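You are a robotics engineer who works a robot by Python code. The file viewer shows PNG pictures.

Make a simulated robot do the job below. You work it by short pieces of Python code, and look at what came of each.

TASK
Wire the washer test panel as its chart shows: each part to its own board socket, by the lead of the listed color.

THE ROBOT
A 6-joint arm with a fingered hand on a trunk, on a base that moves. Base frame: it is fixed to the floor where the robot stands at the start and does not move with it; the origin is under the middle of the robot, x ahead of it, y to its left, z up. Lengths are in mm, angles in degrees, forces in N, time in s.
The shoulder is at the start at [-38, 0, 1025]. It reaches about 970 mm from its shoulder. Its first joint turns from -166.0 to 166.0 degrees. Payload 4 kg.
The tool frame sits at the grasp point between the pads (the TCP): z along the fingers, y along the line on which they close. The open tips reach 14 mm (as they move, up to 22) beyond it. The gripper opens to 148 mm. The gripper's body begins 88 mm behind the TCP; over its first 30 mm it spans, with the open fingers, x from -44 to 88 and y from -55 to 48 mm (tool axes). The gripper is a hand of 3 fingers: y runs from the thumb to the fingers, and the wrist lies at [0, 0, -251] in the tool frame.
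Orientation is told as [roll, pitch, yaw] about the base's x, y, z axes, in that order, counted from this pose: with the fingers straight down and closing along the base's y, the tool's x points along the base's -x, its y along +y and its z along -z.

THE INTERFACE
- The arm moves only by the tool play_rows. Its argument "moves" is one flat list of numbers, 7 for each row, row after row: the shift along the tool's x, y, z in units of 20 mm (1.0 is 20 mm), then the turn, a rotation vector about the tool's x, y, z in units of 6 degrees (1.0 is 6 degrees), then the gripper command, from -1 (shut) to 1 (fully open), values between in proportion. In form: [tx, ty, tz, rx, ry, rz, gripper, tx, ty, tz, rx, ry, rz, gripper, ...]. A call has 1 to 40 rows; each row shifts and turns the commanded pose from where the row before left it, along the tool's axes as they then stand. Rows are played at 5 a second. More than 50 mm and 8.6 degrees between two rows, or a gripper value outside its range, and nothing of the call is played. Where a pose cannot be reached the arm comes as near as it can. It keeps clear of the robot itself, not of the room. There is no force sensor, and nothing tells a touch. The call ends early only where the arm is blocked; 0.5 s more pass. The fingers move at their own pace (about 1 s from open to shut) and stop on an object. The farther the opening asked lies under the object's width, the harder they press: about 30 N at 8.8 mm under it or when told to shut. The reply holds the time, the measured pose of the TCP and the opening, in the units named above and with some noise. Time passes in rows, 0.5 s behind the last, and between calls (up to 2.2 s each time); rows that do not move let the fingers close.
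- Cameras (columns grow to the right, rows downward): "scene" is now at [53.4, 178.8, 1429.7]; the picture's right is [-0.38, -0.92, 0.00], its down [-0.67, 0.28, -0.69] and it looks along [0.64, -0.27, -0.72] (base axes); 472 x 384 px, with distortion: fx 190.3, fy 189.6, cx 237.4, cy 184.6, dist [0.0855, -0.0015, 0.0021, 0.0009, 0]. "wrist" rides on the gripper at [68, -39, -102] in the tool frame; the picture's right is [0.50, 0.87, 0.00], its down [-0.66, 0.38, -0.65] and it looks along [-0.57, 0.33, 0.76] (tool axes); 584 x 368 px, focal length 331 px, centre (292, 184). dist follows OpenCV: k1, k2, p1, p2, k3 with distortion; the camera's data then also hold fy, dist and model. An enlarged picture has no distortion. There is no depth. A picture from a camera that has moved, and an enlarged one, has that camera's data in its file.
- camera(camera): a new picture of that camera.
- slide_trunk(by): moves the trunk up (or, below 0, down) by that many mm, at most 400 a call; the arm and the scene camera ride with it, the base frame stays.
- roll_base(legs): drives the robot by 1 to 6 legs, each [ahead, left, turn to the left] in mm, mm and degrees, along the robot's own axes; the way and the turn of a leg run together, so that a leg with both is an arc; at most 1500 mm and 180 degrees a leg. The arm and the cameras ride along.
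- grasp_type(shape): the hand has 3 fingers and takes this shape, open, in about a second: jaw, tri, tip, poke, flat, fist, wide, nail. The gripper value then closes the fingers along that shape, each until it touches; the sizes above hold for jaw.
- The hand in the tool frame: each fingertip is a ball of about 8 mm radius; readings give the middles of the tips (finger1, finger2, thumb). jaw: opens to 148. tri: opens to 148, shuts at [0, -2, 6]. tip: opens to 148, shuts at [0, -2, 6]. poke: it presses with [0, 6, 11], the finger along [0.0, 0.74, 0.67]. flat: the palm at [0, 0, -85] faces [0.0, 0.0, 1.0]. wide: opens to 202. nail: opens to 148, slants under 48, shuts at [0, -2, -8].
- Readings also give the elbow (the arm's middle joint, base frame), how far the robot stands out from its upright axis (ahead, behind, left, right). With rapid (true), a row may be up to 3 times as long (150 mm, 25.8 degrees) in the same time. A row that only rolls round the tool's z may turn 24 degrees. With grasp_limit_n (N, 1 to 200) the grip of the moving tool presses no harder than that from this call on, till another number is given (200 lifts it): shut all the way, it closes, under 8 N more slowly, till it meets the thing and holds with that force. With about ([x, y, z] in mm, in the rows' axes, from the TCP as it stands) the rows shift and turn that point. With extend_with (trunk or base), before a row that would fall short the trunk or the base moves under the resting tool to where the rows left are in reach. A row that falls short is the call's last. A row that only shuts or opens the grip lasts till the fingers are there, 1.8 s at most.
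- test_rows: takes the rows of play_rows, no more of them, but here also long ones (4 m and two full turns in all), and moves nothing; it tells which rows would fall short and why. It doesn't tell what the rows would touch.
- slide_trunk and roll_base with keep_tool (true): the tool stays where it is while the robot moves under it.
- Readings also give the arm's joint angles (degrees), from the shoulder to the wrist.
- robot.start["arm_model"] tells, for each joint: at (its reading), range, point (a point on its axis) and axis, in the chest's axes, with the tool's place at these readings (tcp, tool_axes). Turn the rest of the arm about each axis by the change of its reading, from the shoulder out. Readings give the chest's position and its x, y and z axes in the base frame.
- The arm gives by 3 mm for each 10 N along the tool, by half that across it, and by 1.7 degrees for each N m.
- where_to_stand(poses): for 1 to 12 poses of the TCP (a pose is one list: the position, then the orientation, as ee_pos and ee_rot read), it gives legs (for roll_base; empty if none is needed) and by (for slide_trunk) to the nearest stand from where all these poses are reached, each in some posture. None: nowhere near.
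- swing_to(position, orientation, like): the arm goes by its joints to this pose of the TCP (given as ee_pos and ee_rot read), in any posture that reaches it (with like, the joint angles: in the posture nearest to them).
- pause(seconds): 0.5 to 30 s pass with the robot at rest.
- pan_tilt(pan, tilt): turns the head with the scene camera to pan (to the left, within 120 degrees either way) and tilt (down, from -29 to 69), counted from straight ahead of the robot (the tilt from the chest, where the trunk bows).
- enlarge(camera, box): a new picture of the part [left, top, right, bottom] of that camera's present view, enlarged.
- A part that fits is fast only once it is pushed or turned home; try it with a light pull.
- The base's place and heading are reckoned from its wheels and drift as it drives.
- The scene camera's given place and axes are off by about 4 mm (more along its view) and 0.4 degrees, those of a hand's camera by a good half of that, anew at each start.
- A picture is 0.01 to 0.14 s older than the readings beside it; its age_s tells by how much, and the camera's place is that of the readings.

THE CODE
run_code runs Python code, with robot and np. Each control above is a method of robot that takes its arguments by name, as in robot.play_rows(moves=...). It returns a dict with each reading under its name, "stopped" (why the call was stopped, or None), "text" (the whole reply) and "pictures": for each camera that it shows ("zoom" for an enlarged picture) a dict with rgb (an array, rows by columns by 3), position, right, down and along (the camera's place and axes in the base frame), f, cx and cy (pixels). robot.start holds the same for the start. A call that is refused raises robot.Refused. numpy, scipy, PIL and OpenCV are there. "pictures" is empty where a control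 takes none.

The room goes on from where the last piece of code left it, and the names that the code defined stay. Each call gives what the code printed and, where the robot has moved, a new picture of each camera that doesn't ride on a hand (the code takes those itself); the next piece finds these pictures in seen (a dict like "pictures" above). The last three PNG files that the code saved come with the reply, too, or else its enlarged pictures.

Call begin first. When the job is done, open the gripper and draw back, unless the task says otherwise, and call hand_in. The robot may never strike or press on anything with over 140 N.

Request:
begin()

```text
The code runs in /workdir/runs/start0.
time_s: 0.0
ee_pos: [270.4, 214.3, 1196.9]
ee_rot: [0.1, -0.1, -0.1]
gripper_width: 148.0
shape: jaw
fingertips: [[70.5, 40.9, 6.1], [-71.0, 40.6, 6.2], [-0.1, -81.7, 5.8]]
joint angles: [-43.6, -9.4, 0.0, 89.3, -7.4, 92.2, -47.2]
elbow: [13.7, -13.4, 1398.0]
trunk travel left (down, up): [-175.0, 142.0]
robot x, y, heading: [-1.1, -1.4, -0.2]
stands out: [354.0, 313.0, 357.0, 260.0]
chest position: [-66.6, 0.2, 1031.2]
chest axes: [[0.9823, 0.0, -0.1875], [0.0, 1.0, 0.0], [0.1875, 0.0, 0.9823]]
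head pan, tilt: [-22.6, 46.1]
at 0 s; pictures: scene
```

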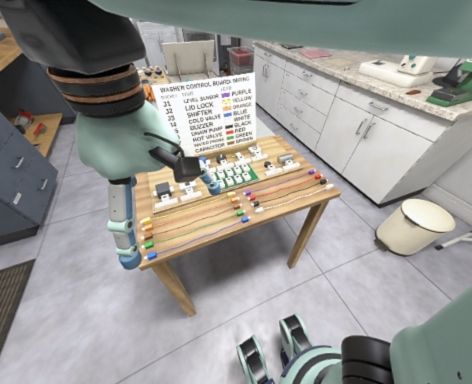

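```python
print(robot.start.keys())
print(robot.start['arm_model'])
for k,v in robot.start['pictures'].items():
    print(k,{a:b for a,b in v.items() if a!='rgb'})
r=robot.enlarge(camera='scene',box=[150,70,270,165])
print(r['text'])
r=robot.enlarge(camera='scene',box=[130,130,340,280])
r=robot.camera(camera='wrist')
from PIL import Image
Image.fromarray(r['pictures']['wrist']['rgb']).save('w.png')
print(r['text'])
```

```text
dict_keys(['stopped', 'text', 'time_s', 'ee_pos', 'ee_rot', 'gripper_width', 'shape', 'fingertips', 'joint angles', 'elbow', 'trunk travel left (down, up)', 'robot x, y, heading', 'stands out', 'chest position', 'chest axes', 'head pan, tilt', 'pictures', 'arm_model'])
{'at': [-43.59, -9.35, 0.0, 89.25, -7.44, 92.22, -47.2], 'range': [[-164.0, 164.0], [-84.0, 118.0], [0.0, 0.0], [2.0, 147.0], [-164.0, 164.0], [-115.0, 115.0], [-172.0, 172.0]], 'point': [[30.0, 0.0, -167.5], [30.0, 0.0, 0.0], [16.8, -12.6, 110.8], [13.1, -16.1, 375.6], [87.1, 54.4, 432.4], [254.7, 213.9, 473.6], [267.8, 213.9, 404.9]], 'axis': [[0.0, 0.0, -1.0], [-0.6895, 0.7242, 0.0], [0.0, 0.0, 0.0], [-0.6895, 0.7242, 0.0], [0.713, 0.6789, 0.1754], [-0.6673, 0.7338, -0.1275], [0.1875, -0.0002, -0.9823]], 'slides': [False, False, False, False, False, False, False], 'tcp': [301.7, 213.9, 227.4], 'tool_axes': [[-0.9823, 0.0001, -0.1875], [0.0001, 1.0, -0.0002], [0.1875, -0.0002, -0.9823]]}
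scene {'position': array([  53.4,  178.8, 1429.7]), 'right': array([-0.384 , -0.9233,  0.    ]), 'down': array([-0.665 ,  0.2766, -0.6937]), 'along': array([ 0.6406, -0.2664, -0.7202]), 'f': 190.3, 'cx': 237.4, 'cy': 184.6, 'fy': 189.6, 'dist': array([ 0.0855, -0.0015,  0.0021,  0.0009,  0.    ]), 'model': 'radial', 'age_s': 0.095}
wrist {'position': array([ 204.5,  174.8, 1298.7]), 'right': array([-4.999e-01,  8.661e-01, -7.000e-04]), 'down': array([0.6556, 0.3789, 0.6532]), 'along': array([ 0.566 ,  0.3261, -0.7572]), 'f': 331.4, 'cx': 292.0, 'cy': 184.0, 'age_s': 0.072}
3.98 times; it has an f, cx and cy of its own
taken
at 0 s; pictures: w.png
```

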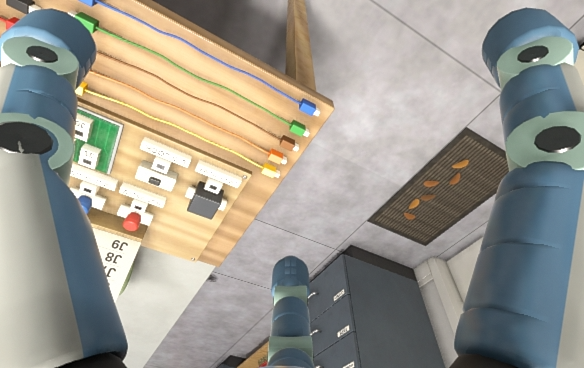

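```python
def save(p,name,scale=1):
    im=Image.fromarray(p['rgb'])
    if scale!=1: im=im.resize((int(im.width*scale),int(im.height*scale)),Image.LANCZOS)
    im.save(name)
def Z(cam,box,name,scale=1):
    r=robot.enlarge(camera=cam,box=box)
    p=r['pictures']['zoom']; save(p,name,scale); return p
p1=Z('scene',[150,65,270,165],'a.png',2)
p2=Z('scene',[130,130,340,280],'b.png',2)
print(p1['rgb'].shape,p2['rgb'].shape)
```

```text
(383, 472, 3) (383, 472, 3)
at 0 s; pictures: a.png, b.png
```

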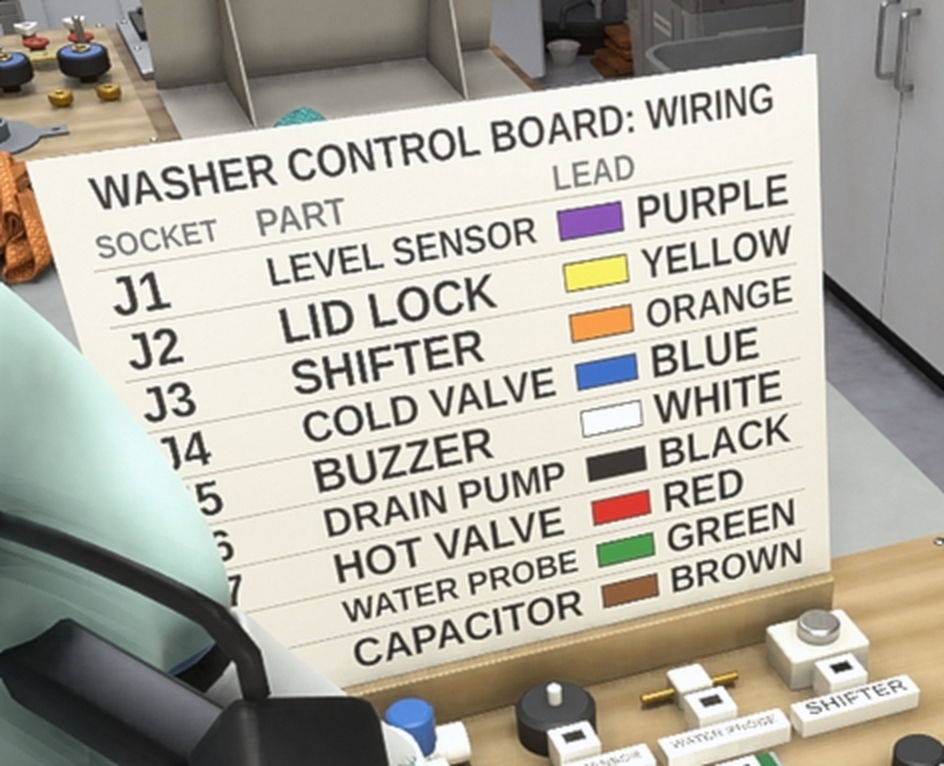

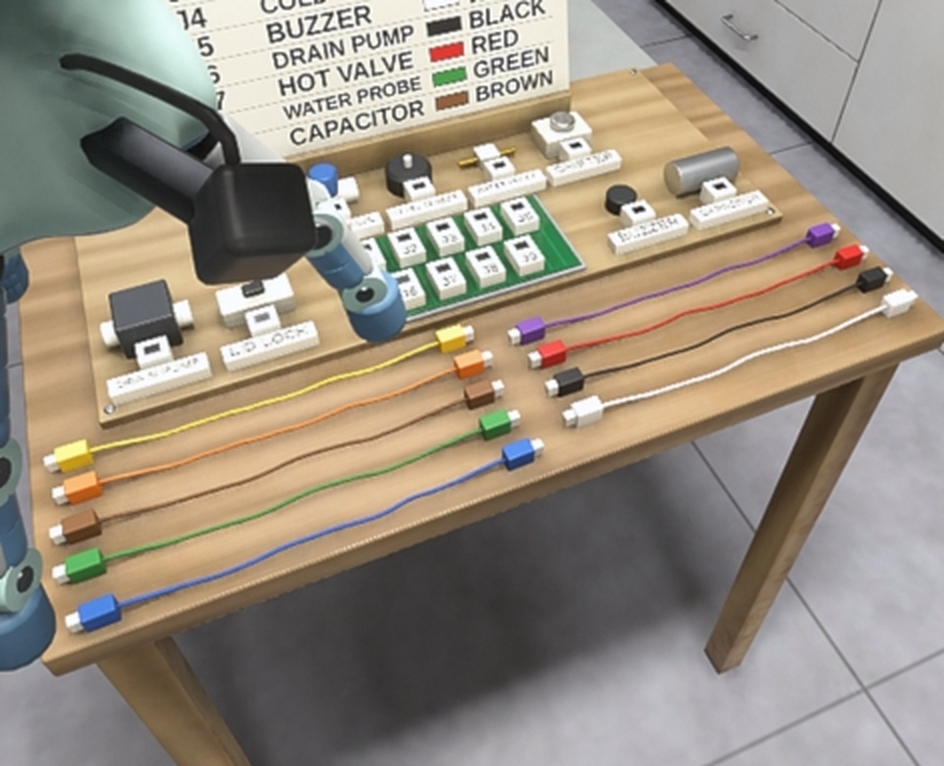

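```python
import cv2, json
from scipy.spatial.transform import Rotation as Rot
np.set_printoptions(precision=2,suppress=True,linewidth=150)
R0=np.diag([-1.,1,-1])
def rpy2R(r): return Rot.from_euler('xyz',r,degrees=True).as_matrix()@R0
def R2rpy(R): return Rot.from_matrix(R@R0).as_euler('xyz',degrees=True)
def ray(p,u,v):
    fy=p.get('fy',p['f'])
    if 'dist' in p and p['dist'] is not None and np.any(p['dist']):
        K=np.array([[p['f'],0,p['cx']],[0,fy,p['cy']],[0,0,1.]])
        x,y=cv2.undistortPoints(np.array([[[u,v]]],float),K,np.array(p['dist']))[0,0]
    else: x=(u-p['cx'])/p['f']; y=(v-p['cy'])/fy
    d=np.array(p['along'])+x*np.array(p['right'])+y*np.array(p['down'])
    return np.array(p['position'],float),d/np.linalg.norm(d)
def proj(p,X):
    X=np.asarray(X,float); d=X-np.array(p['position'])
    z=d@np.array(p['along'])
    x=d@np.array(p['right'])/z; y=d@np.array(p['down'])/z
    return np.stack([p['cx']+p['f']*x,p['cy']+p.get('fy',p['f'])*y],-1)
def onz(p,u,v,z):
    o,d=ray(p,u,v); return o+d*(z-o[2])/d[2]
def tri(obs):
    A=np.zeros((3,3));b=np.zeros(3);rs=[]
    for p,u,v in obs:
        o,d=ray(p,u,v);M=np.eye(3)-np.outer(d,d);A+=M;b+=M@o;rs.append((o,M))
    X=np.linalg.solve(A,b)
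    return X,[round(float(np.linalg.norm(M@(X-o))),2) for o,M in rs]
pw=robot.camera(camera='wrist')['pictures']['wrist']
print({a:b for a,b in p2.items() if a!='rgb'})
for a,b in [((97,611),(308,106)),((84,565),(298,128)),((72,457),(270,169)),((45,660),(334,100))]:
    print(tri([(p2,a[0]/2,a[1]/2),(pw,*b)]))
```

```text
{'position': array([  53.4,  178.8, 1429.7]), 'right': array([-0.38, -0.92,  0.  ]), 'down': array([-0.67,  0.28, -0.69]), 'along': array([ 0.64, -0.27, -0.72]), 'f': 438.9, 'cx': 241.3, 'cy': 146.3, 'age_s': 0.095}
(array([415.64, 328.92, 806.57]), [3.61, 3.61])
(array([466.32, 339.16, 792.48]), [2.42, 2.42])
(array([579.79, 341.78, 783.46]), [2.65, 2.65])
(array([379.9 , 356.19, 826.7 ]), [7.47, 7.47])
at 0 s; pictures: none, as the robot has not moved
```

```python
S={'r':robot.start,'g':1.0}
def upd(r):
    if 'ee_pos' in r: S['r']=r
    if r.get('stopped'): print('STOPPED:',r['stopped'])
    return r
def pose():
    r=S['r']; return np.array(r['ee_pos'],float),rpy2R(r['ee_rot'])
def rows_to(p0,Ra,p1,Rb,g,step=40,astep=7.5,n=None):
    rv=Rot.from_matrix(Ra.T@Rb).as_rotvec(); ang=np.degrees(np.linalg.norm(rv))
    if n is None: n=int(max(1,np.ceil(np.linalg.norm(p1-p0)/step),np.ceil(ang/astep)))
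    rows=[];R=Ra.copy();dR=Rot.from_rotvec(rv/n).as_matrix()
    for i in range(n):
        t=R.T@((p1-p0)/n)
        rows.append(list(t/20)+list(np.degrees(rv/n)/6)+[g]); R=R@dR
    return rows
def play(rows,**kw):
    r=None
    for i in range(0,len(rows),40):
        r=upd(robot.play_rows(moves=[float(x) for row in rows[i:i+40] for x in row],**kw))
        if r.get('stopped'): break
    S['g']=rows[-1][6]
    return r
def grip(g,n=1,**kw): return play([[0,0,0,0,0,0,g]]*n,**kw)
for sh in ['jaw','tri','tip','nail']:
    r=upd(robot.grasp_type(shape=sh))
    print(sh)
    for g in [0,-0.4,-0.6,-0.7,-0.8,-0.9,-1]:
        r=grip(g); print(g,r['gripper_width'],r['fingertips'])
print(r['text']); print(r['pictures'].keys())
```

```text
jaw
0 73.1 [[38.0, 22.2, 5.8], [-37.4, 22.1, 5.6], [0.4, -44.8, 5.9]]
-0.4 44.0 [[26.5, 14.7, 5.9], [-25.2, 15.5, 6.4], [0.1, -30.3, 5.7]]
-0.6 29.7 [[18.6, 9.9, 4.5], [-18.1, 9.6, 5.1], [-1.1, -22.0, 4.9]]
-0.7 22.2 [[16.2, 8.5, 6.1], [-15.6, 9.1, 5.9], [-0.5, -18.9, 4.9]]
-0.8 14.6 [[8.6, 5.4, 4.4], [-9.4, 4.9, 3.9], [0.3, -13.3, 4.0]]
-0.9 8.4 [[6.1, 3.1, 2.9], [-6.2, 3.2, 3.1], [0.1, -8.5, 3.8]]
-1 0.0 [[5.3, 2.0, 6.0], [-5.1, 3.1, 6.0], [0.3, -5.4, 5.6]]
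tri
0 71.7 [[37.1, 22.1, 6.0], [-37.0, 22.0, 6.4], [0.3, -44.8, 5.4]]
-0.4 44.1 [[26.5, 14.1, 6.0], [-26.3, 15.4, 6.1], [-0.2, -30.1, 6.0]]
-0.6 29.1 [[18.0, 10.5, 4.8], [-18.6, 9.7, 4.4], [0.3, -22.9, 5.7]]
-0.7 21.2 [[15.4, 9.0, 5.1], [-14.5, 8.6, 5.0], [0.4, -17.6, 5.0]]
-0.8 13.8 [[10.8, 5.8, 4.4], [-9.9, 6.4, 4.4], [-0.5, -13.7, 5.4]]
-0.9 7.5 [[7.9, 4.1, 5.4], [-7.8, 4.1, 4.3], [-0.9, -10.0, 4.8]]
-1 0.0 [[4.7, 3.0, 5.0], [-5.1, 2.9, 5.4], [0.4, -4.9, 4.8]]
tip
0 72.8 [[38.3, 22.0, 5.0], [-37.6, 21.6, 5.1], [0.3, -44.8, 5.5]]
-0.4 42.1 [[25.0, 15.4, 6.4], [-24.9, 15.4, 6.3], [0.0, -29.7, 6.2]]
-0.6 28.5 [[19.6, 11.4, 6.3], [-18.6, 11.0, 6.2], [0.2, -22.2, 6.6]]
-0.7 19.9 [[11.2, 6.0, 4.3], [-12.1, 6.8, 4.4], [-0.3, -15.2, 4.0]]
-0.8 13.6 [[10.2, 4.8, 4.3], [-10.1, 5.2, 4.3], [0.2, -12.9, 5.1]]
-0.9 7.3 [[5.8, 3.3, 3.8], [-6.2, 2.1, 2.1], [-0.1, -7.9, 3.6]]
-1 0.1 [[4.5, 3.3, 4.7], [-4.7, 2.5, 5.3], [-0.1, -5.7, 5.2]]
nail
0 71.9 [[35.9, 21.0, 6.5], [-35.8, 20.7, 6.3], [-0.6, -43.1, 6.0]]
-0.4 42.2 [[26.7, 15.1, -7.4], [-26.1, 15.5, -8.5], [-1.3, -29.0, -8.3]]
-0.6 28.0 [[19.6, 10.9, -9.1], [-19.9, 11.1, -8.3], [0.4, -22.3, -9.4]]
-0.7 21.9 [[15.2, 9.3, -9.4], [-16.0, 8.9, -8.5], [-0.2, -19.4, -8.6]]
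-0.8 13.2 [[11.4, 7.1, -7.5], [-12.7, 7.6, -7.2], [0.4, -14.8, -7.7]]
-0.9 7.6 [[7.3, 4.2, -9.4], [-8.4, 5.3, -8.4], [-0.3, -10.7, -9.9]]
-1 0.0 [[4.4, 2.7, -8.6], [-5.1, 2.4, -9.0], [-0.1, -5.7, -8.5]]
time_s: 38.4
ee_pos: [270.4, 214.3, 1196.9]
ee_rot: [0.1, -0.1, -0.1]
gripper_width: 0.0
shape: nail
fingertips: [[4.4, 2.7, -8.6], [-5.1, 2.4, -9.0], [-0.1, -5.7, -8.5]]
joint angles: [-43.6, -9.4, 0.0, 89.2, -7.4, 92.2, -47.2]
elbow: [13.7, -13.4, 1398.0]
joints allow a turn about the tool's z of: [220.0, -120.0]
trunk travel left (down, up): [-175.0, 142.0]
robot x, y, heading: [-1.1, -1.4, -0.2]
stands out: [329.0, 313.0, 357.0, 260.0]
chest position: [-66.6, 0.2, 1031.2]
chest axes: [[0.9823, 0.0, -0.1875], [0.0, 1.0, 0.0], [0.1875, 0.0, 0.9823]]
head pan, tilt: [-22.6, 46.1]
dict_keys([])
at 38 s; pictures: scene
```

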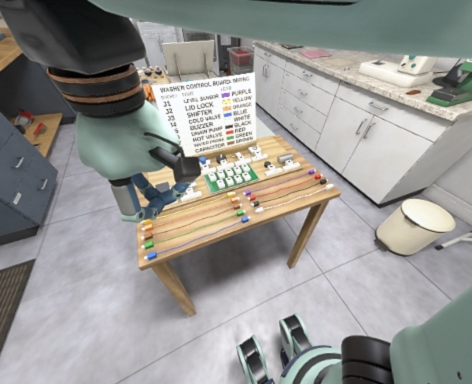

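```python
upd(robot.grasp_type(shape='jaw')); S['g']=1.0
def goto(p,R=None,g=None,step=40,astep=7.5,n=None,test=False,**kw):
    p0,Ra=pose()
    if R is None: R=Ra
    R=np.asarray(R,float)
    if R.shape==(3,): R=rpy2R(R)
    if g is None: g=S['g']
    rows=rows_to(p0,Ra,np.asarray(p,float),R,g,step,astep,n)
    if test:
        t=robot.test_rows(moves=[float(x) for row in rows for x in row]); print(t['text']); return t
    r=play(rows,**kw)
    p1,R1=pose()
    e=np.degrees(np.linalg.norm(Rot.from_matrix(R1.T@R).as_rotvec()))
    if np.linalg.norm(p1-p)>2 or e>1: print('err',p1-p,round(e,2))
    return r
def W(name=None,scale=1):
    p=robot.camera(camera='wrist')['pictures']['wrist']
    if name: save(p,name,scale)
    return p
goto([450,150,1050],[0,0,0],test=True)
r=goto([450,150,1050],[0,0,0]); print(r['text']); print(r['pictures'].keys())
wa=W('a.png',2)
```

```text
every row is in reach
fingertips at the last pose, as now bent (base frame): [[381.0, 189.0, 1044.0], [520.0, 190.0, 1043.0], [451.0, 68.0, 1043.0]]
time_s: 41.2
ee_pos: [451.0, 149.2, 1048.9]
ee_rot: [0.0, 0.2, 0.0]
gripper_width: 148.0
shape: jaw
fingertips: [[70.7, 40.4, 6.2], [-70.1, 40.6, 5.6], [-0.8, -81.9, 6.3]]
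joint angles: [-19.2, 10.7, 0.0, 85.4, -3.6, 73.8, -70.1]
elbow: [132.9, 33.6, 1358.9]
joints allow a turn about the tool's z of: [240.0, -100.0]
trunk travel left (down, up): [-175.0, 142.0]
robot x, y, heading: [-1.1, -1.4, -0.2]
stands out: [533.0, 313.0, 357.0, 260.0]
chest position: [-66.7, 0.2, 1031.2]
chest axes: [[0.9823, 0.0, -0.1873], [0.0, 1.0, 0.0], [0.1873, 0.0, 0.9823]]
head pan, tilt: [-22.6, 46.1]
dict_keys([])
at 41 s; pictures: scene, a.png
```

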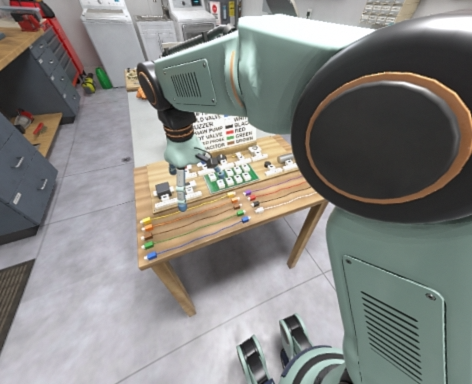

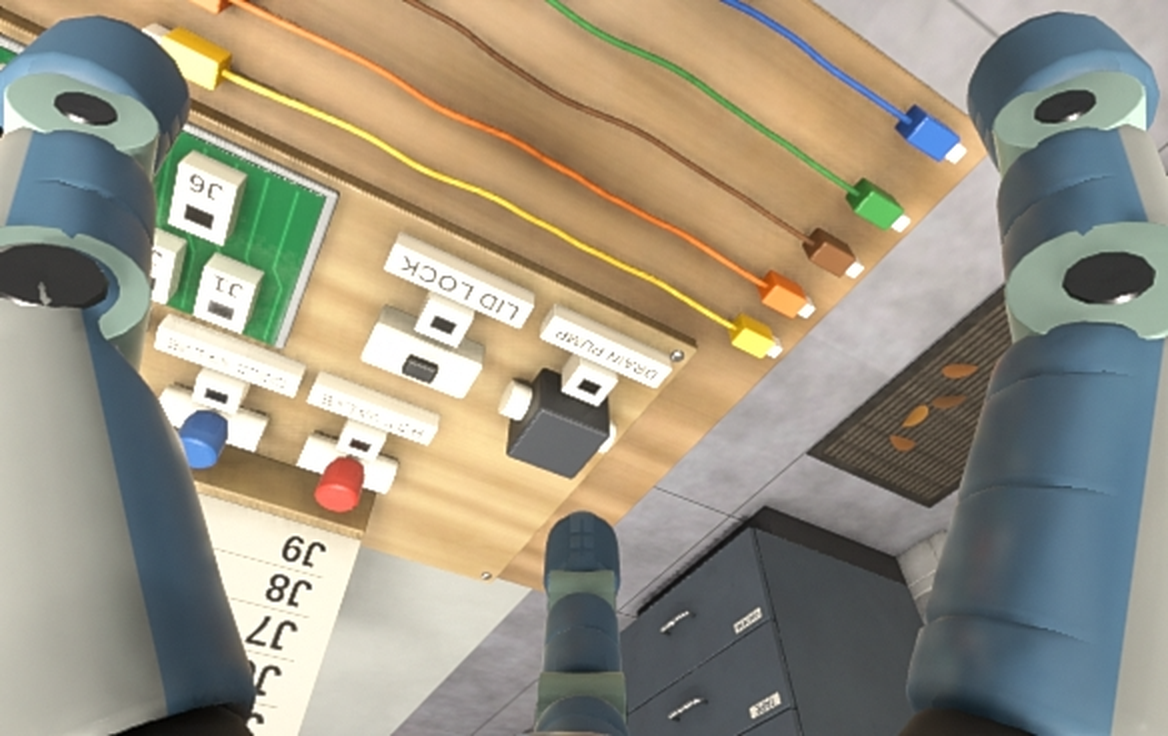

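```python
views={'wa':wa}
for i,y in enumerate([150,0,-150]):
    r=goto([480,y,1000],[0,0,-30])
    views['s%d'%i]=W('s%d.png'%i,2)
```

```text
err [-0.4 -2.5  0.8] 0.46
at 45 s; pictures: scene, s0.png, s1.png, s2.png
```

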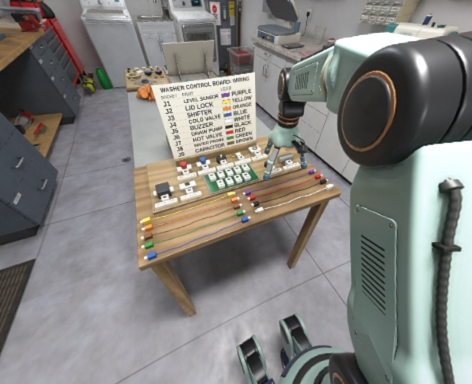

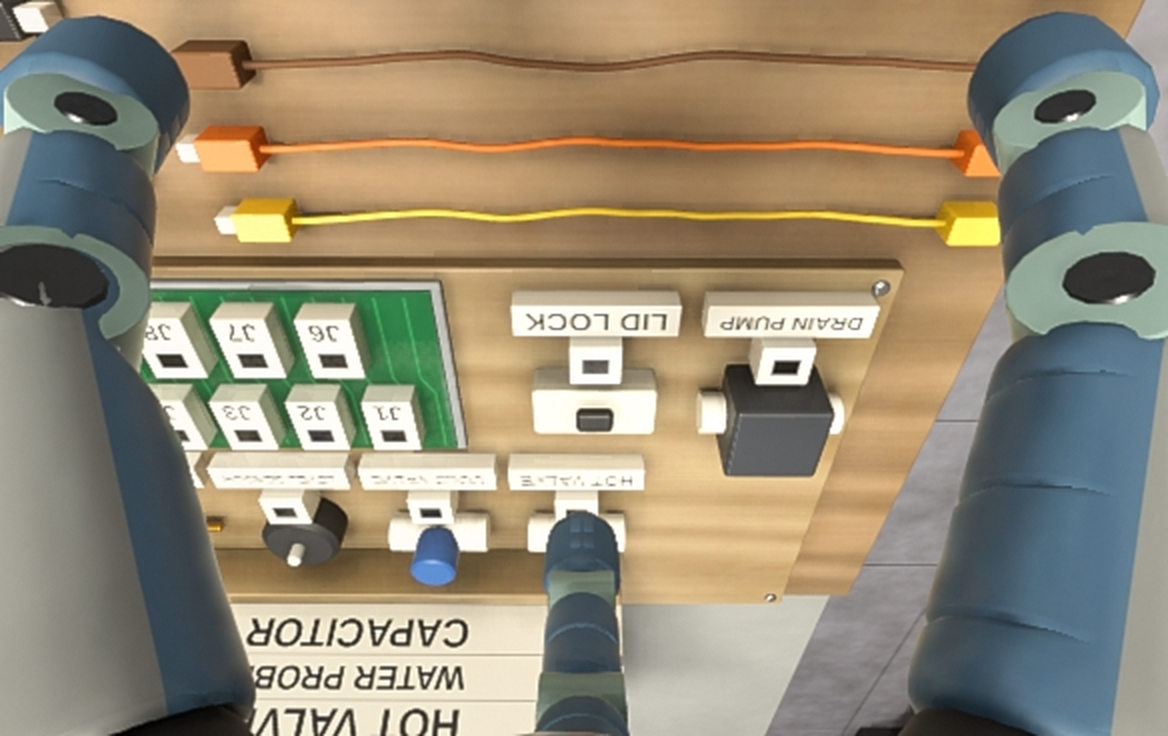

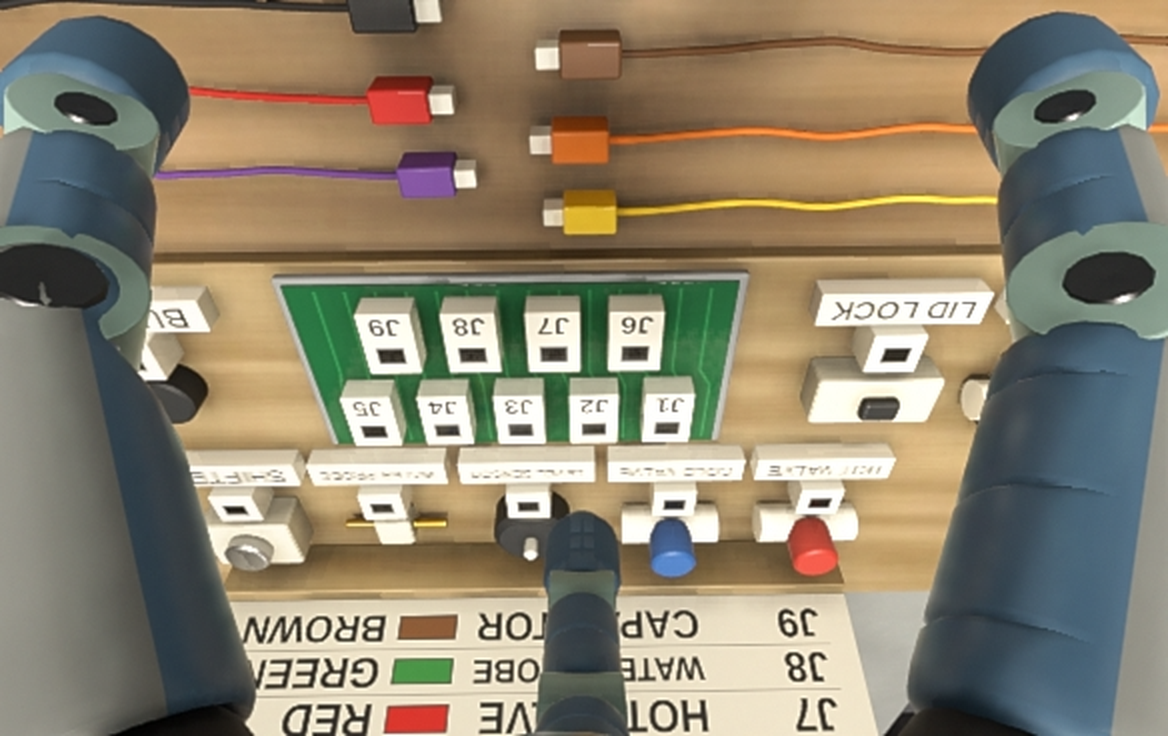

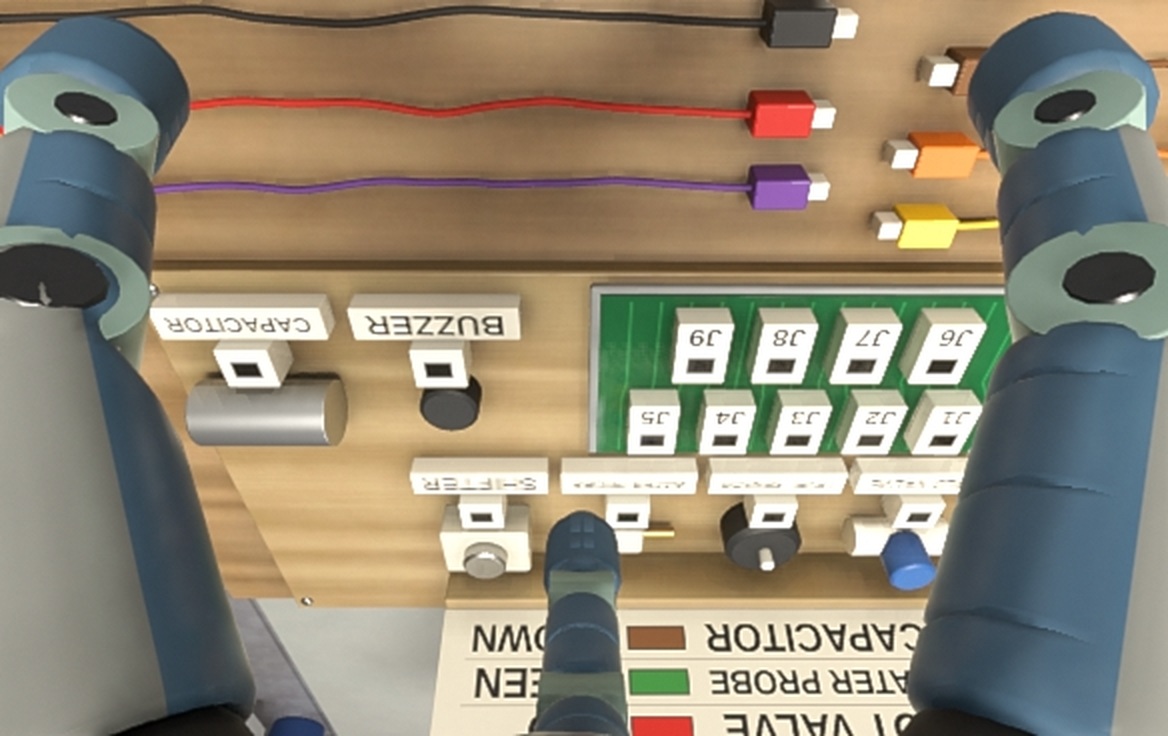

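```python
def T(**kw):
    return tri([(views[k],v[0]/2,v[1]/2) for k,v in kw.items()])
pts={
'J1':dict(s0=(395,436),s1=(666,428),s2=(944,441),wa=(221,308)),
'J2':dict(s0=(321,436),s1=(594,429),s2=(871,440)),
'J3':dict(s0=(248,436),s1=(521,430),s2=(798,440)),
'J4':dict(s1=(448,430),s2=(724,440)),
'J5':dict(s1=(374,431),s2=(652,440)),
'J6':dict(s0=(334,361),s1=(635,353),s2=(936,366),wa=(199,217)),
'J7':dict(s0=(253,361),s1=(554,354),s2=(857,366)),
'J8':dict(s0=(171,361),s1=(473,355),s2=(778,366)),
'J9':dict(s1=(392,356),s2=(699,366)),
'lid':dict(s0=(595,366),s1=(896,355),wa=(443,325)),
'drain':dict(s0=(786,367),wa=(589,386)),
'hot':dict(s1=(820,503),wa=(360,444)),
'cold':dict(s0=(431,512),s1=(674,504),s2=(919,517),wa=(217,396)),
'level':dict(s0=(284,512),s1=(528,506),s2=(774,517)),
'probe':dict(s1=(382,508),s2=(629,517)),
'shift':dict(s1=(235,510),s2=(482,517)),
'ytip':dict(s0=(218,220),s1=(544,212),s2=(874,224)),
'ycab':dict(s0=(294,220),s1=(618,211),s2=(957,226)),
'screw':dict(s0=(881,288),wa=(677,355)),
}
for k,v in pts.items(): print(k,*T(**v))
p=Z('scene',[150,65,270,165],'a.png',2)
```

```text
J1 [665.74  45.38 852.64] [1.03, 1.36, 0.56, 1.08]
J2 [665.58   5.85 852.45] [0.8, 0.8, 0.21]
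J3 [665.81 -33.99 852.5 ] [0.78, 0.73, 0.2]
J4 [665.78 -74.15 851.88] [0.5, 0.5]
J5 [ 664.21 -113.74  853.63] [0.45, 0.45]
J6 [614.55  24.79 850.32] [0.31, 1.66, 0.34, 1.59]
J7 [614.04 -14.94 850.46] [0.76, 1.02, 0.28]
J8 [613.22 -54.78 851.7 ] [0.75, 0.98, 0.25]
J9 [612.54 -94.21 852.22] [0.56, 0.56]
lid [615.49 154.74 852.27] [0.24, 1.5, 1.27]
drain [616.27 249.5  852.01] [0.13, 0.13]
hot [735.15 144.9  851.33] [1.3, 1.3]
cold [734.78  55.4  851.89] [0.34, 1.63, 0.44, 2.14]
level [733.33 -34.14 852.58] [0.5, 0.87, 0.39]
probe [ 730.93 -122.88  854.57] [0.44, 0.44]
shift [ 731.09 -211.9   854.91] [0.32, 0.32]
ytip [548.13 -18.1  828.23] [1.09, 1.01, 0.36]
ycab [546.59  17.13 831.35] [1.04, 1.67, 0.76]
screw [577.93 289.66 838.7 ] [0.11, 0.11]
at 45 s; pictures: a.png
```

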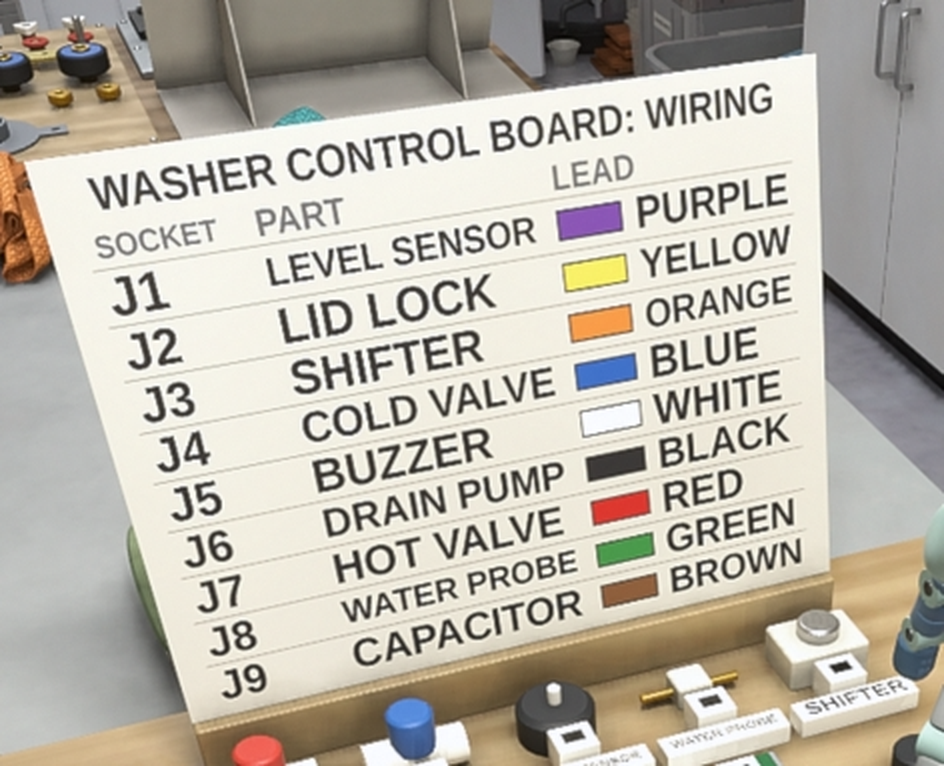

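```python
r=goto([480,-10,900],[0,0,-30])
p=W('a.png',2); views['c0']=p
print(proj(p,[548,0,830]),proj(p,[614,-15,852]))
def ZP(X,half,name,scale=2,cam='wrist',p=None):
    if p is None: p=W()
    u,v=proj(p,X); hh=half*368/584
    u=np.clip(u,half,584-half); v=np.clip(v,hh,368-hh)
    return Z(cam,[float(u-half),float(v-hh),float(u+half),float(v+hh)],name,scale)
views['z0']=ZP([548,0,830],50,'b.png',p=p)
views['z1']=ZP([614,25,852],50,'c.png',p=p)
for k in ['c0','z0','z1']: print({a:b for a,b in views[k].items() if a!='rgb'})
for i in range(4):
    r=robot.pause(seconds=0.5); print(r['ee_pos'],r['ee_rot'],r['joint angles'])
```

```text
err [ 0.7  2.8 -2.7] 0.47
[305.71 181.23] [284.06 267.12]
{'position': array([404. ,  -8.2, 999. ]), 'right': array([-0.  ,  1.  , -0.01]), 'down': array([0.76, 0.  , 0.66]), 'along': array([ 0.66, -0.  , -0.76]), 'f': 331.4, 'cx': 292.0, 'cy': 184.0, 'age_s': 0.089}
{'position': array([404. ,  -8.2, 999. ]), 'right': array([-0.  ,  1.  , -0.01]), 'down': array([0.76, 0.  , 0.66]), 'along': array([ 0.66, -0.  , -0.76]), 'f': 1935.5, 'cx': 212.0, 'cy': 200.4, 'age_s': 0.089}
{'position': array([404. ,  -8.2, 999. ]), 'right': array([-0.  ,  1.  , -0.01]), 'down': array([0.76, 0.  , 0.66]), 'along': array([ 0.66, -0.  , -0.76]), 'f': 1935.5, 'cx': 26.9, 'cy': -303.1, 'age_s': 0.089}
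[480.5, -7.3, 897.8] [0.0, -0.3, -30.2] [0.8, 19.5, 0.0, 97.3, -0.1, 52.3, -60.5]
[481.0, -7.6, 898.3] [0.0, -0.3, -30.2] [0.8, 19.4, 0.0, 97.2, -0.1, 52.3, -60.5]
[481.0, -7.6, 898.3] [0.0, -0.3, -30.2] [0.8, 19.5, 0.0, 97.2, -0.1, 52.3, -60.5]
[481.0, -7.6, 898.3] [0.0, -0.3, -30.2] [0.8, 19.5, 0.0, 97.2, -0.1, 52.3, -60.5]
at 48 s; pictures: scene, a.png, b.png, c.png
```

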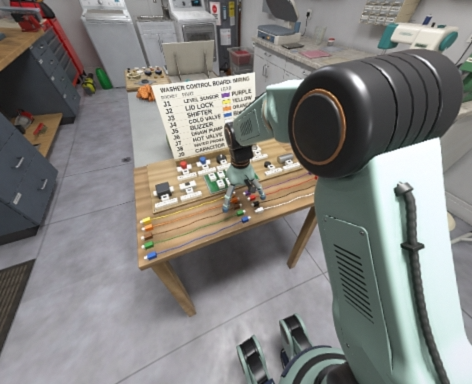

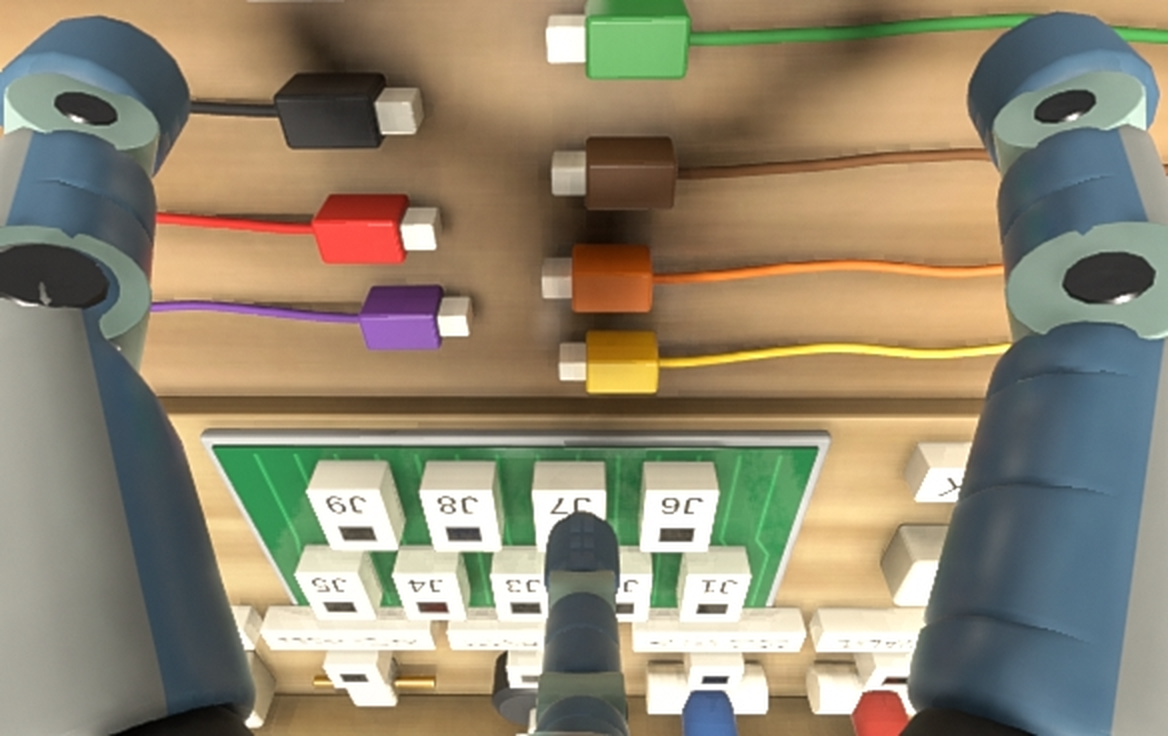

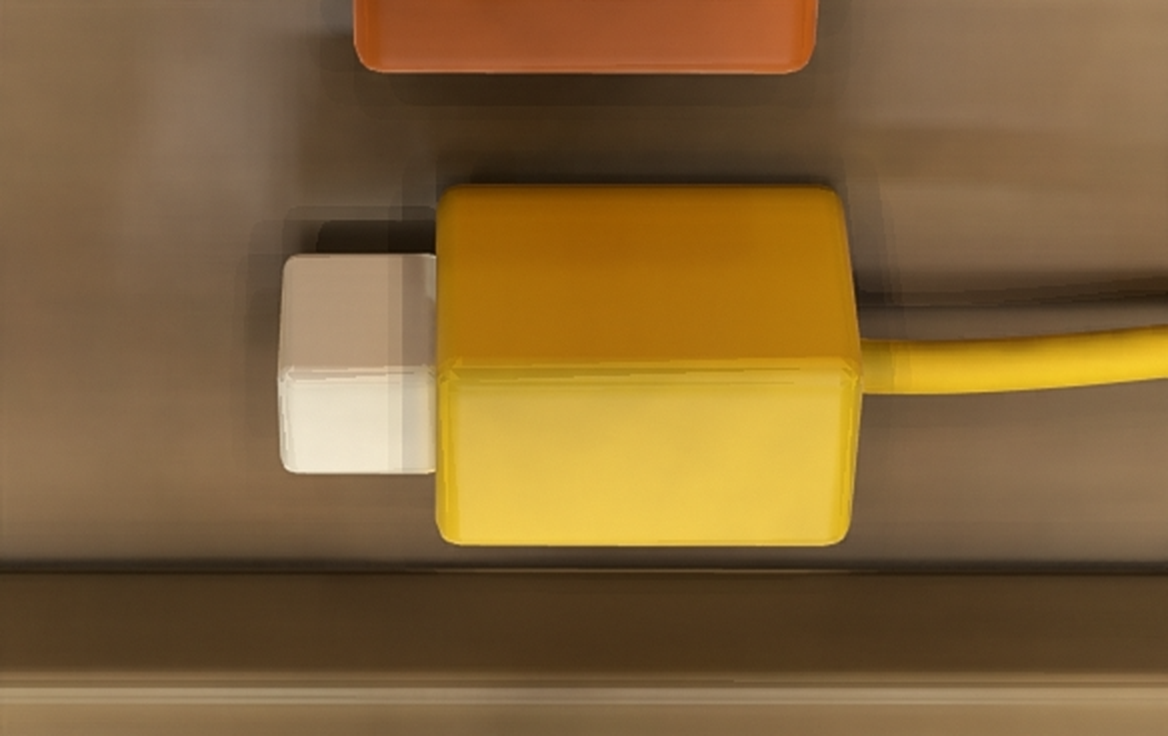

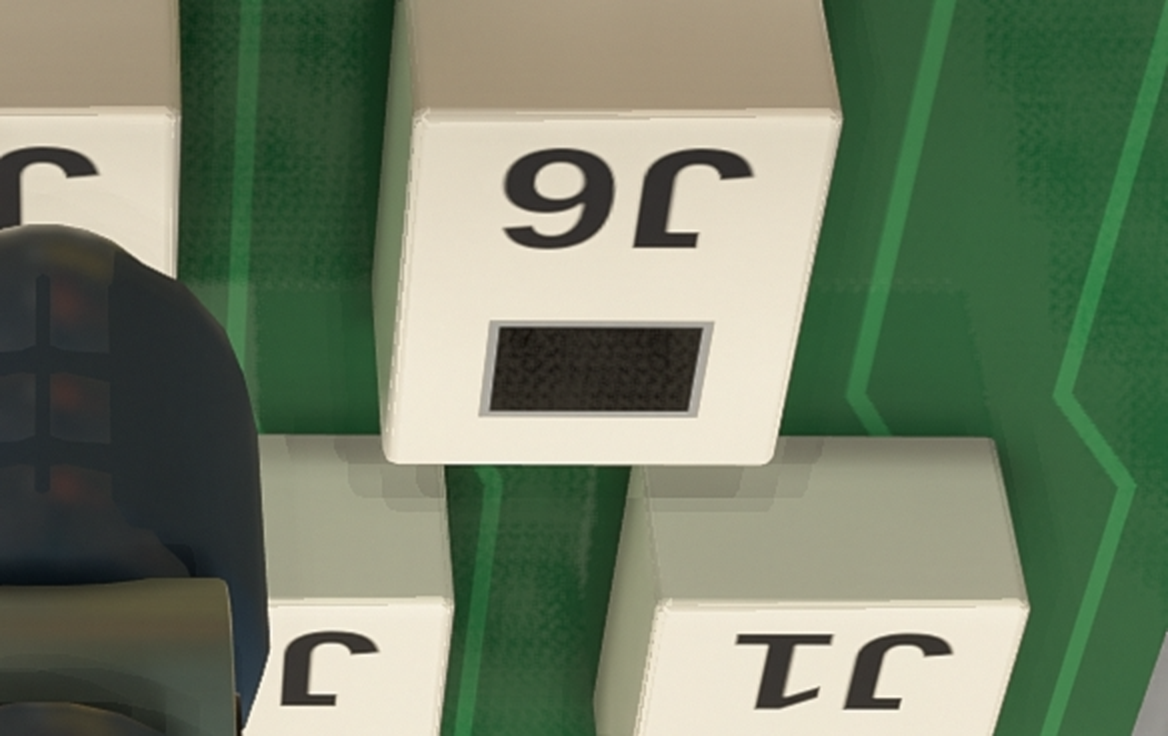

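```python
import time,datetime
r=goto([420,-10,1050],[0,0,-30])
r=goto([420,-10,1100],[0,-40,0])
r=grip(-0.7); print(r['fingertips'])
p=W('a.png',2)
ps=robot.camera(camera='scene')['pictures']['scene']
print(proj(ps,pose()[0]))
u,v=proj(ps,pose()[0]-60*pose()[1][:,2])
Z('scene',[u-55,v-45,u+55,v+45],'b.png',2)
upd(robot.grasp_type(shape='nail')); r=grip(-0.7); print(r['fingertips'])
Z('scene',[u-55,v-45,u+55,v+45],'c.png',2);
```

```text
err [-1.1 -3.1  0.4] 0.32
[[15.8, 8.9, 6.1], [-16.1, 9.4, 5.7], [-0.2, -18.6, 6.3]]
[248.92 159.81]
[[15.5, 7.6, -9.4], [-14.5, 7.9, -8.5], [-0.4, -18.7, -9.0]]
at 58 s; pictures: scene, a.png, b.png, c.png
```

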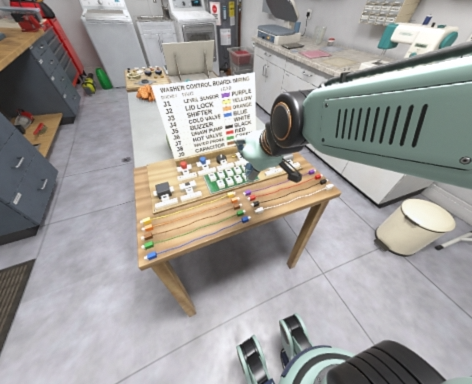

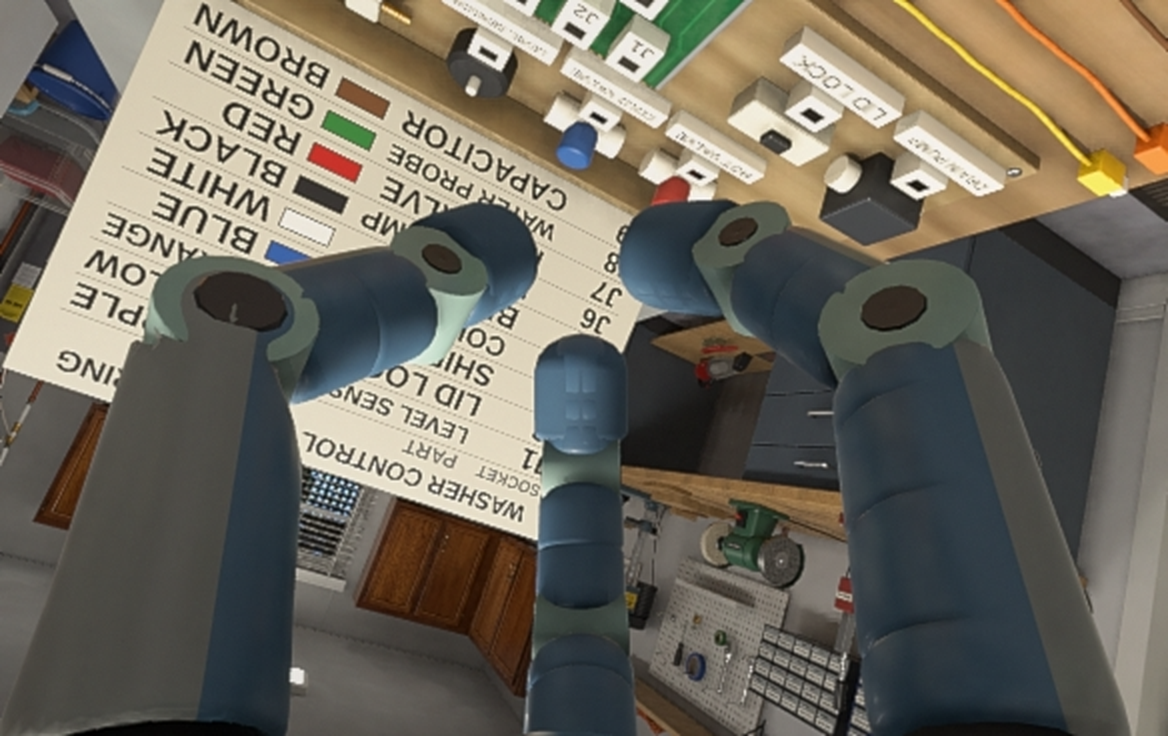

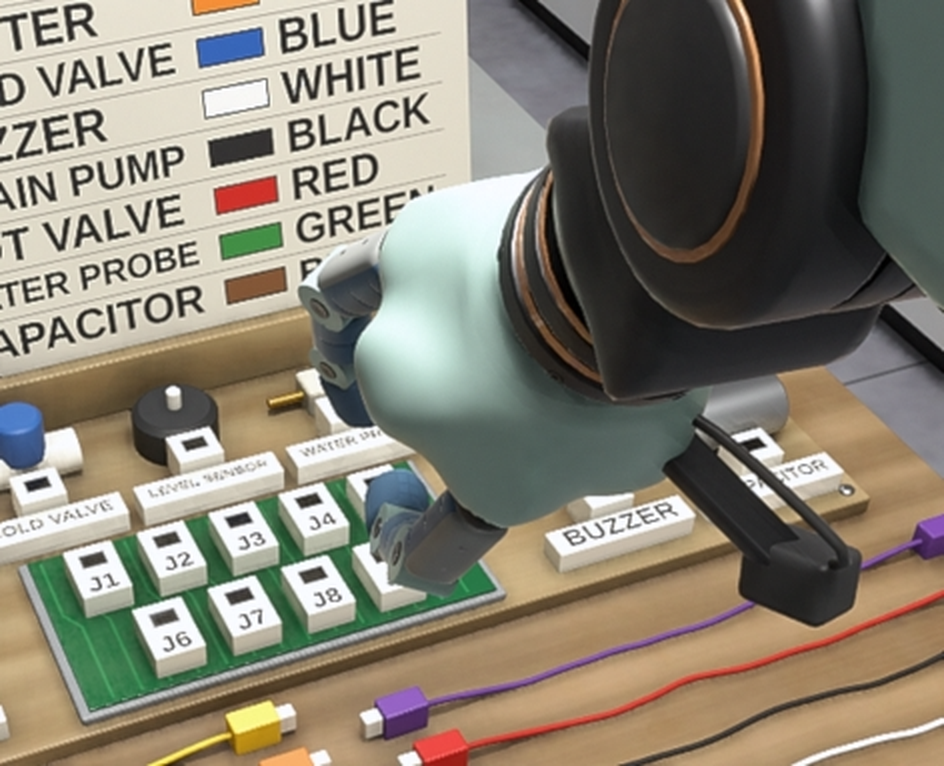

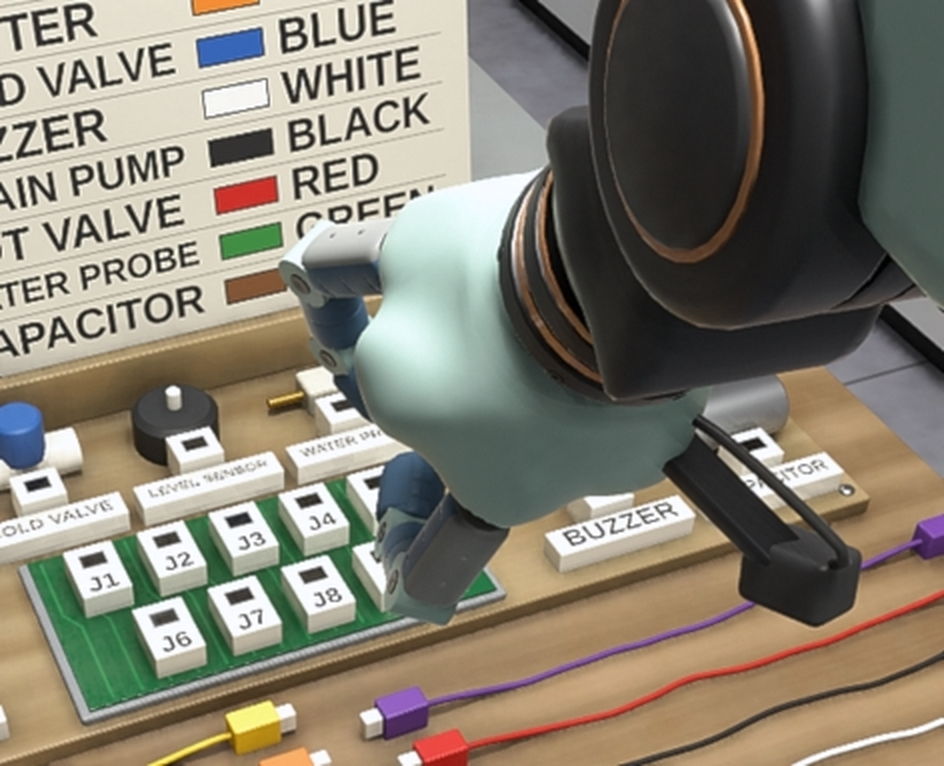

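```python
upd(robot.grasp_type(shape='jaw')); r=grip(-0.7)
goto([430,-100,1250],[0,0,-30],test=True)
r=goto([430,-100,1250],[0,0,-30])
r=upd(robot.pan_tilt(pan=-35,tilt=10))
ps=r['pictures']['scene']
u,v=proj(ps,pose()[0]-60*pose()[1][:,2]); print(u,v)
views['h1']=Z('scene',[u-50,v-41,u+50,v+41],'b.png',2)
print(r['fingertips'])
upd(robot.grasp_type(shape='nail')); r=grip(-0.7); print(r['fingertips'])
views['h2']=Z('scene',[u-50,v-41,u+50,v+41],'c.png',2);
print(r['text'])
```

```text
every row is in reach
fingertips at the last pose, as now bent (base frame): [[421.0, -88.0, 1244.0], [444.0, -100.0, 1244.0], [420.0, -116.0, 1243.0]]
err [-2.8 -3.1  0.3] 0.5
Traceback (most recent call last):
  File "code10", line 6, in <module>
    ps=r['pictures']['scene']
       ~~~~~~~~~~~~~^^^^^^^^^
KeyError: 'scene'
at 65 s; pictures: scene
```

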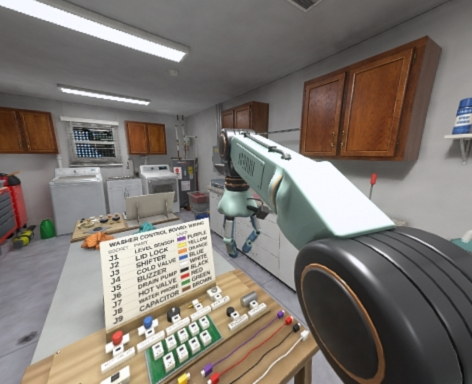

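```python
def SC(): return robot.camera(camera='scene')['pictures']['scene']
ps=SC()
u,v=proj(ps,pose()[0]-60*pose()[1][:,2]); print(u,v)
views['h1']=Z('scene',[u-50,v-41,u+50,v+41],'b.png',2)
print(S['r']['fingertips'])
upd(robot.grasp_type(shape='nail')); r=grip(-0.7); print(r['fingertips'])
views['h2']=Z('scene',[u-50,v-41,u+50,v+41],'c.png',2);
print(r['text']); print(views['h2']['f'],views['h2']['position'])
```

```text
237.2120630178448 222.27378380220767
[[16.7, 9.7, 6.6], [-17.6, 8.8, 6.1], [-0.1, -18.7, 5.7]]
[[15.2, 8.6, -8.9], [-14.5, 8.3, -8.7], [0.5, -18.7, -8.3]]
time_s: 68.9
ee_pos: [427.3, -103.1, 1249.8]
ee_rot: [0.0, -0.3, -29.5]
gripper_width: 21.0
shape: nail
fingertips: [[15.2, 8.6, -8.9], [-14.5, 8.3, -8.7], [0.5, -18.7, -8.3]]
joint angles: [15.5, 7.9, 0.0, 55.7, 3.0, 105.6, -74.8]
elbow: [117.2, -24.9, 1368.2]
joints allow a turn about the tool's z of: [240.0, -90.0]
trunk travel left (down, up): [-175.0, 142.0]
robot x, y, heading: [-1.1, -1.4, -0.2]
stands out: [498.0, 313.0, 371.0, 260.0]
chest position: [-66.6, 0.2, 1031.2]
chest axes: [[0.9823, 0.0, -0.1875], [0.0, 1.0, 0.0], [0.1875, 0.0, 0.9823]]
head pan, tilt: [-34.9, 10.1]
898.6 [  55.5  156.1 1486.7]
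at 69 s; pictures: scene, b.png, c.png
```

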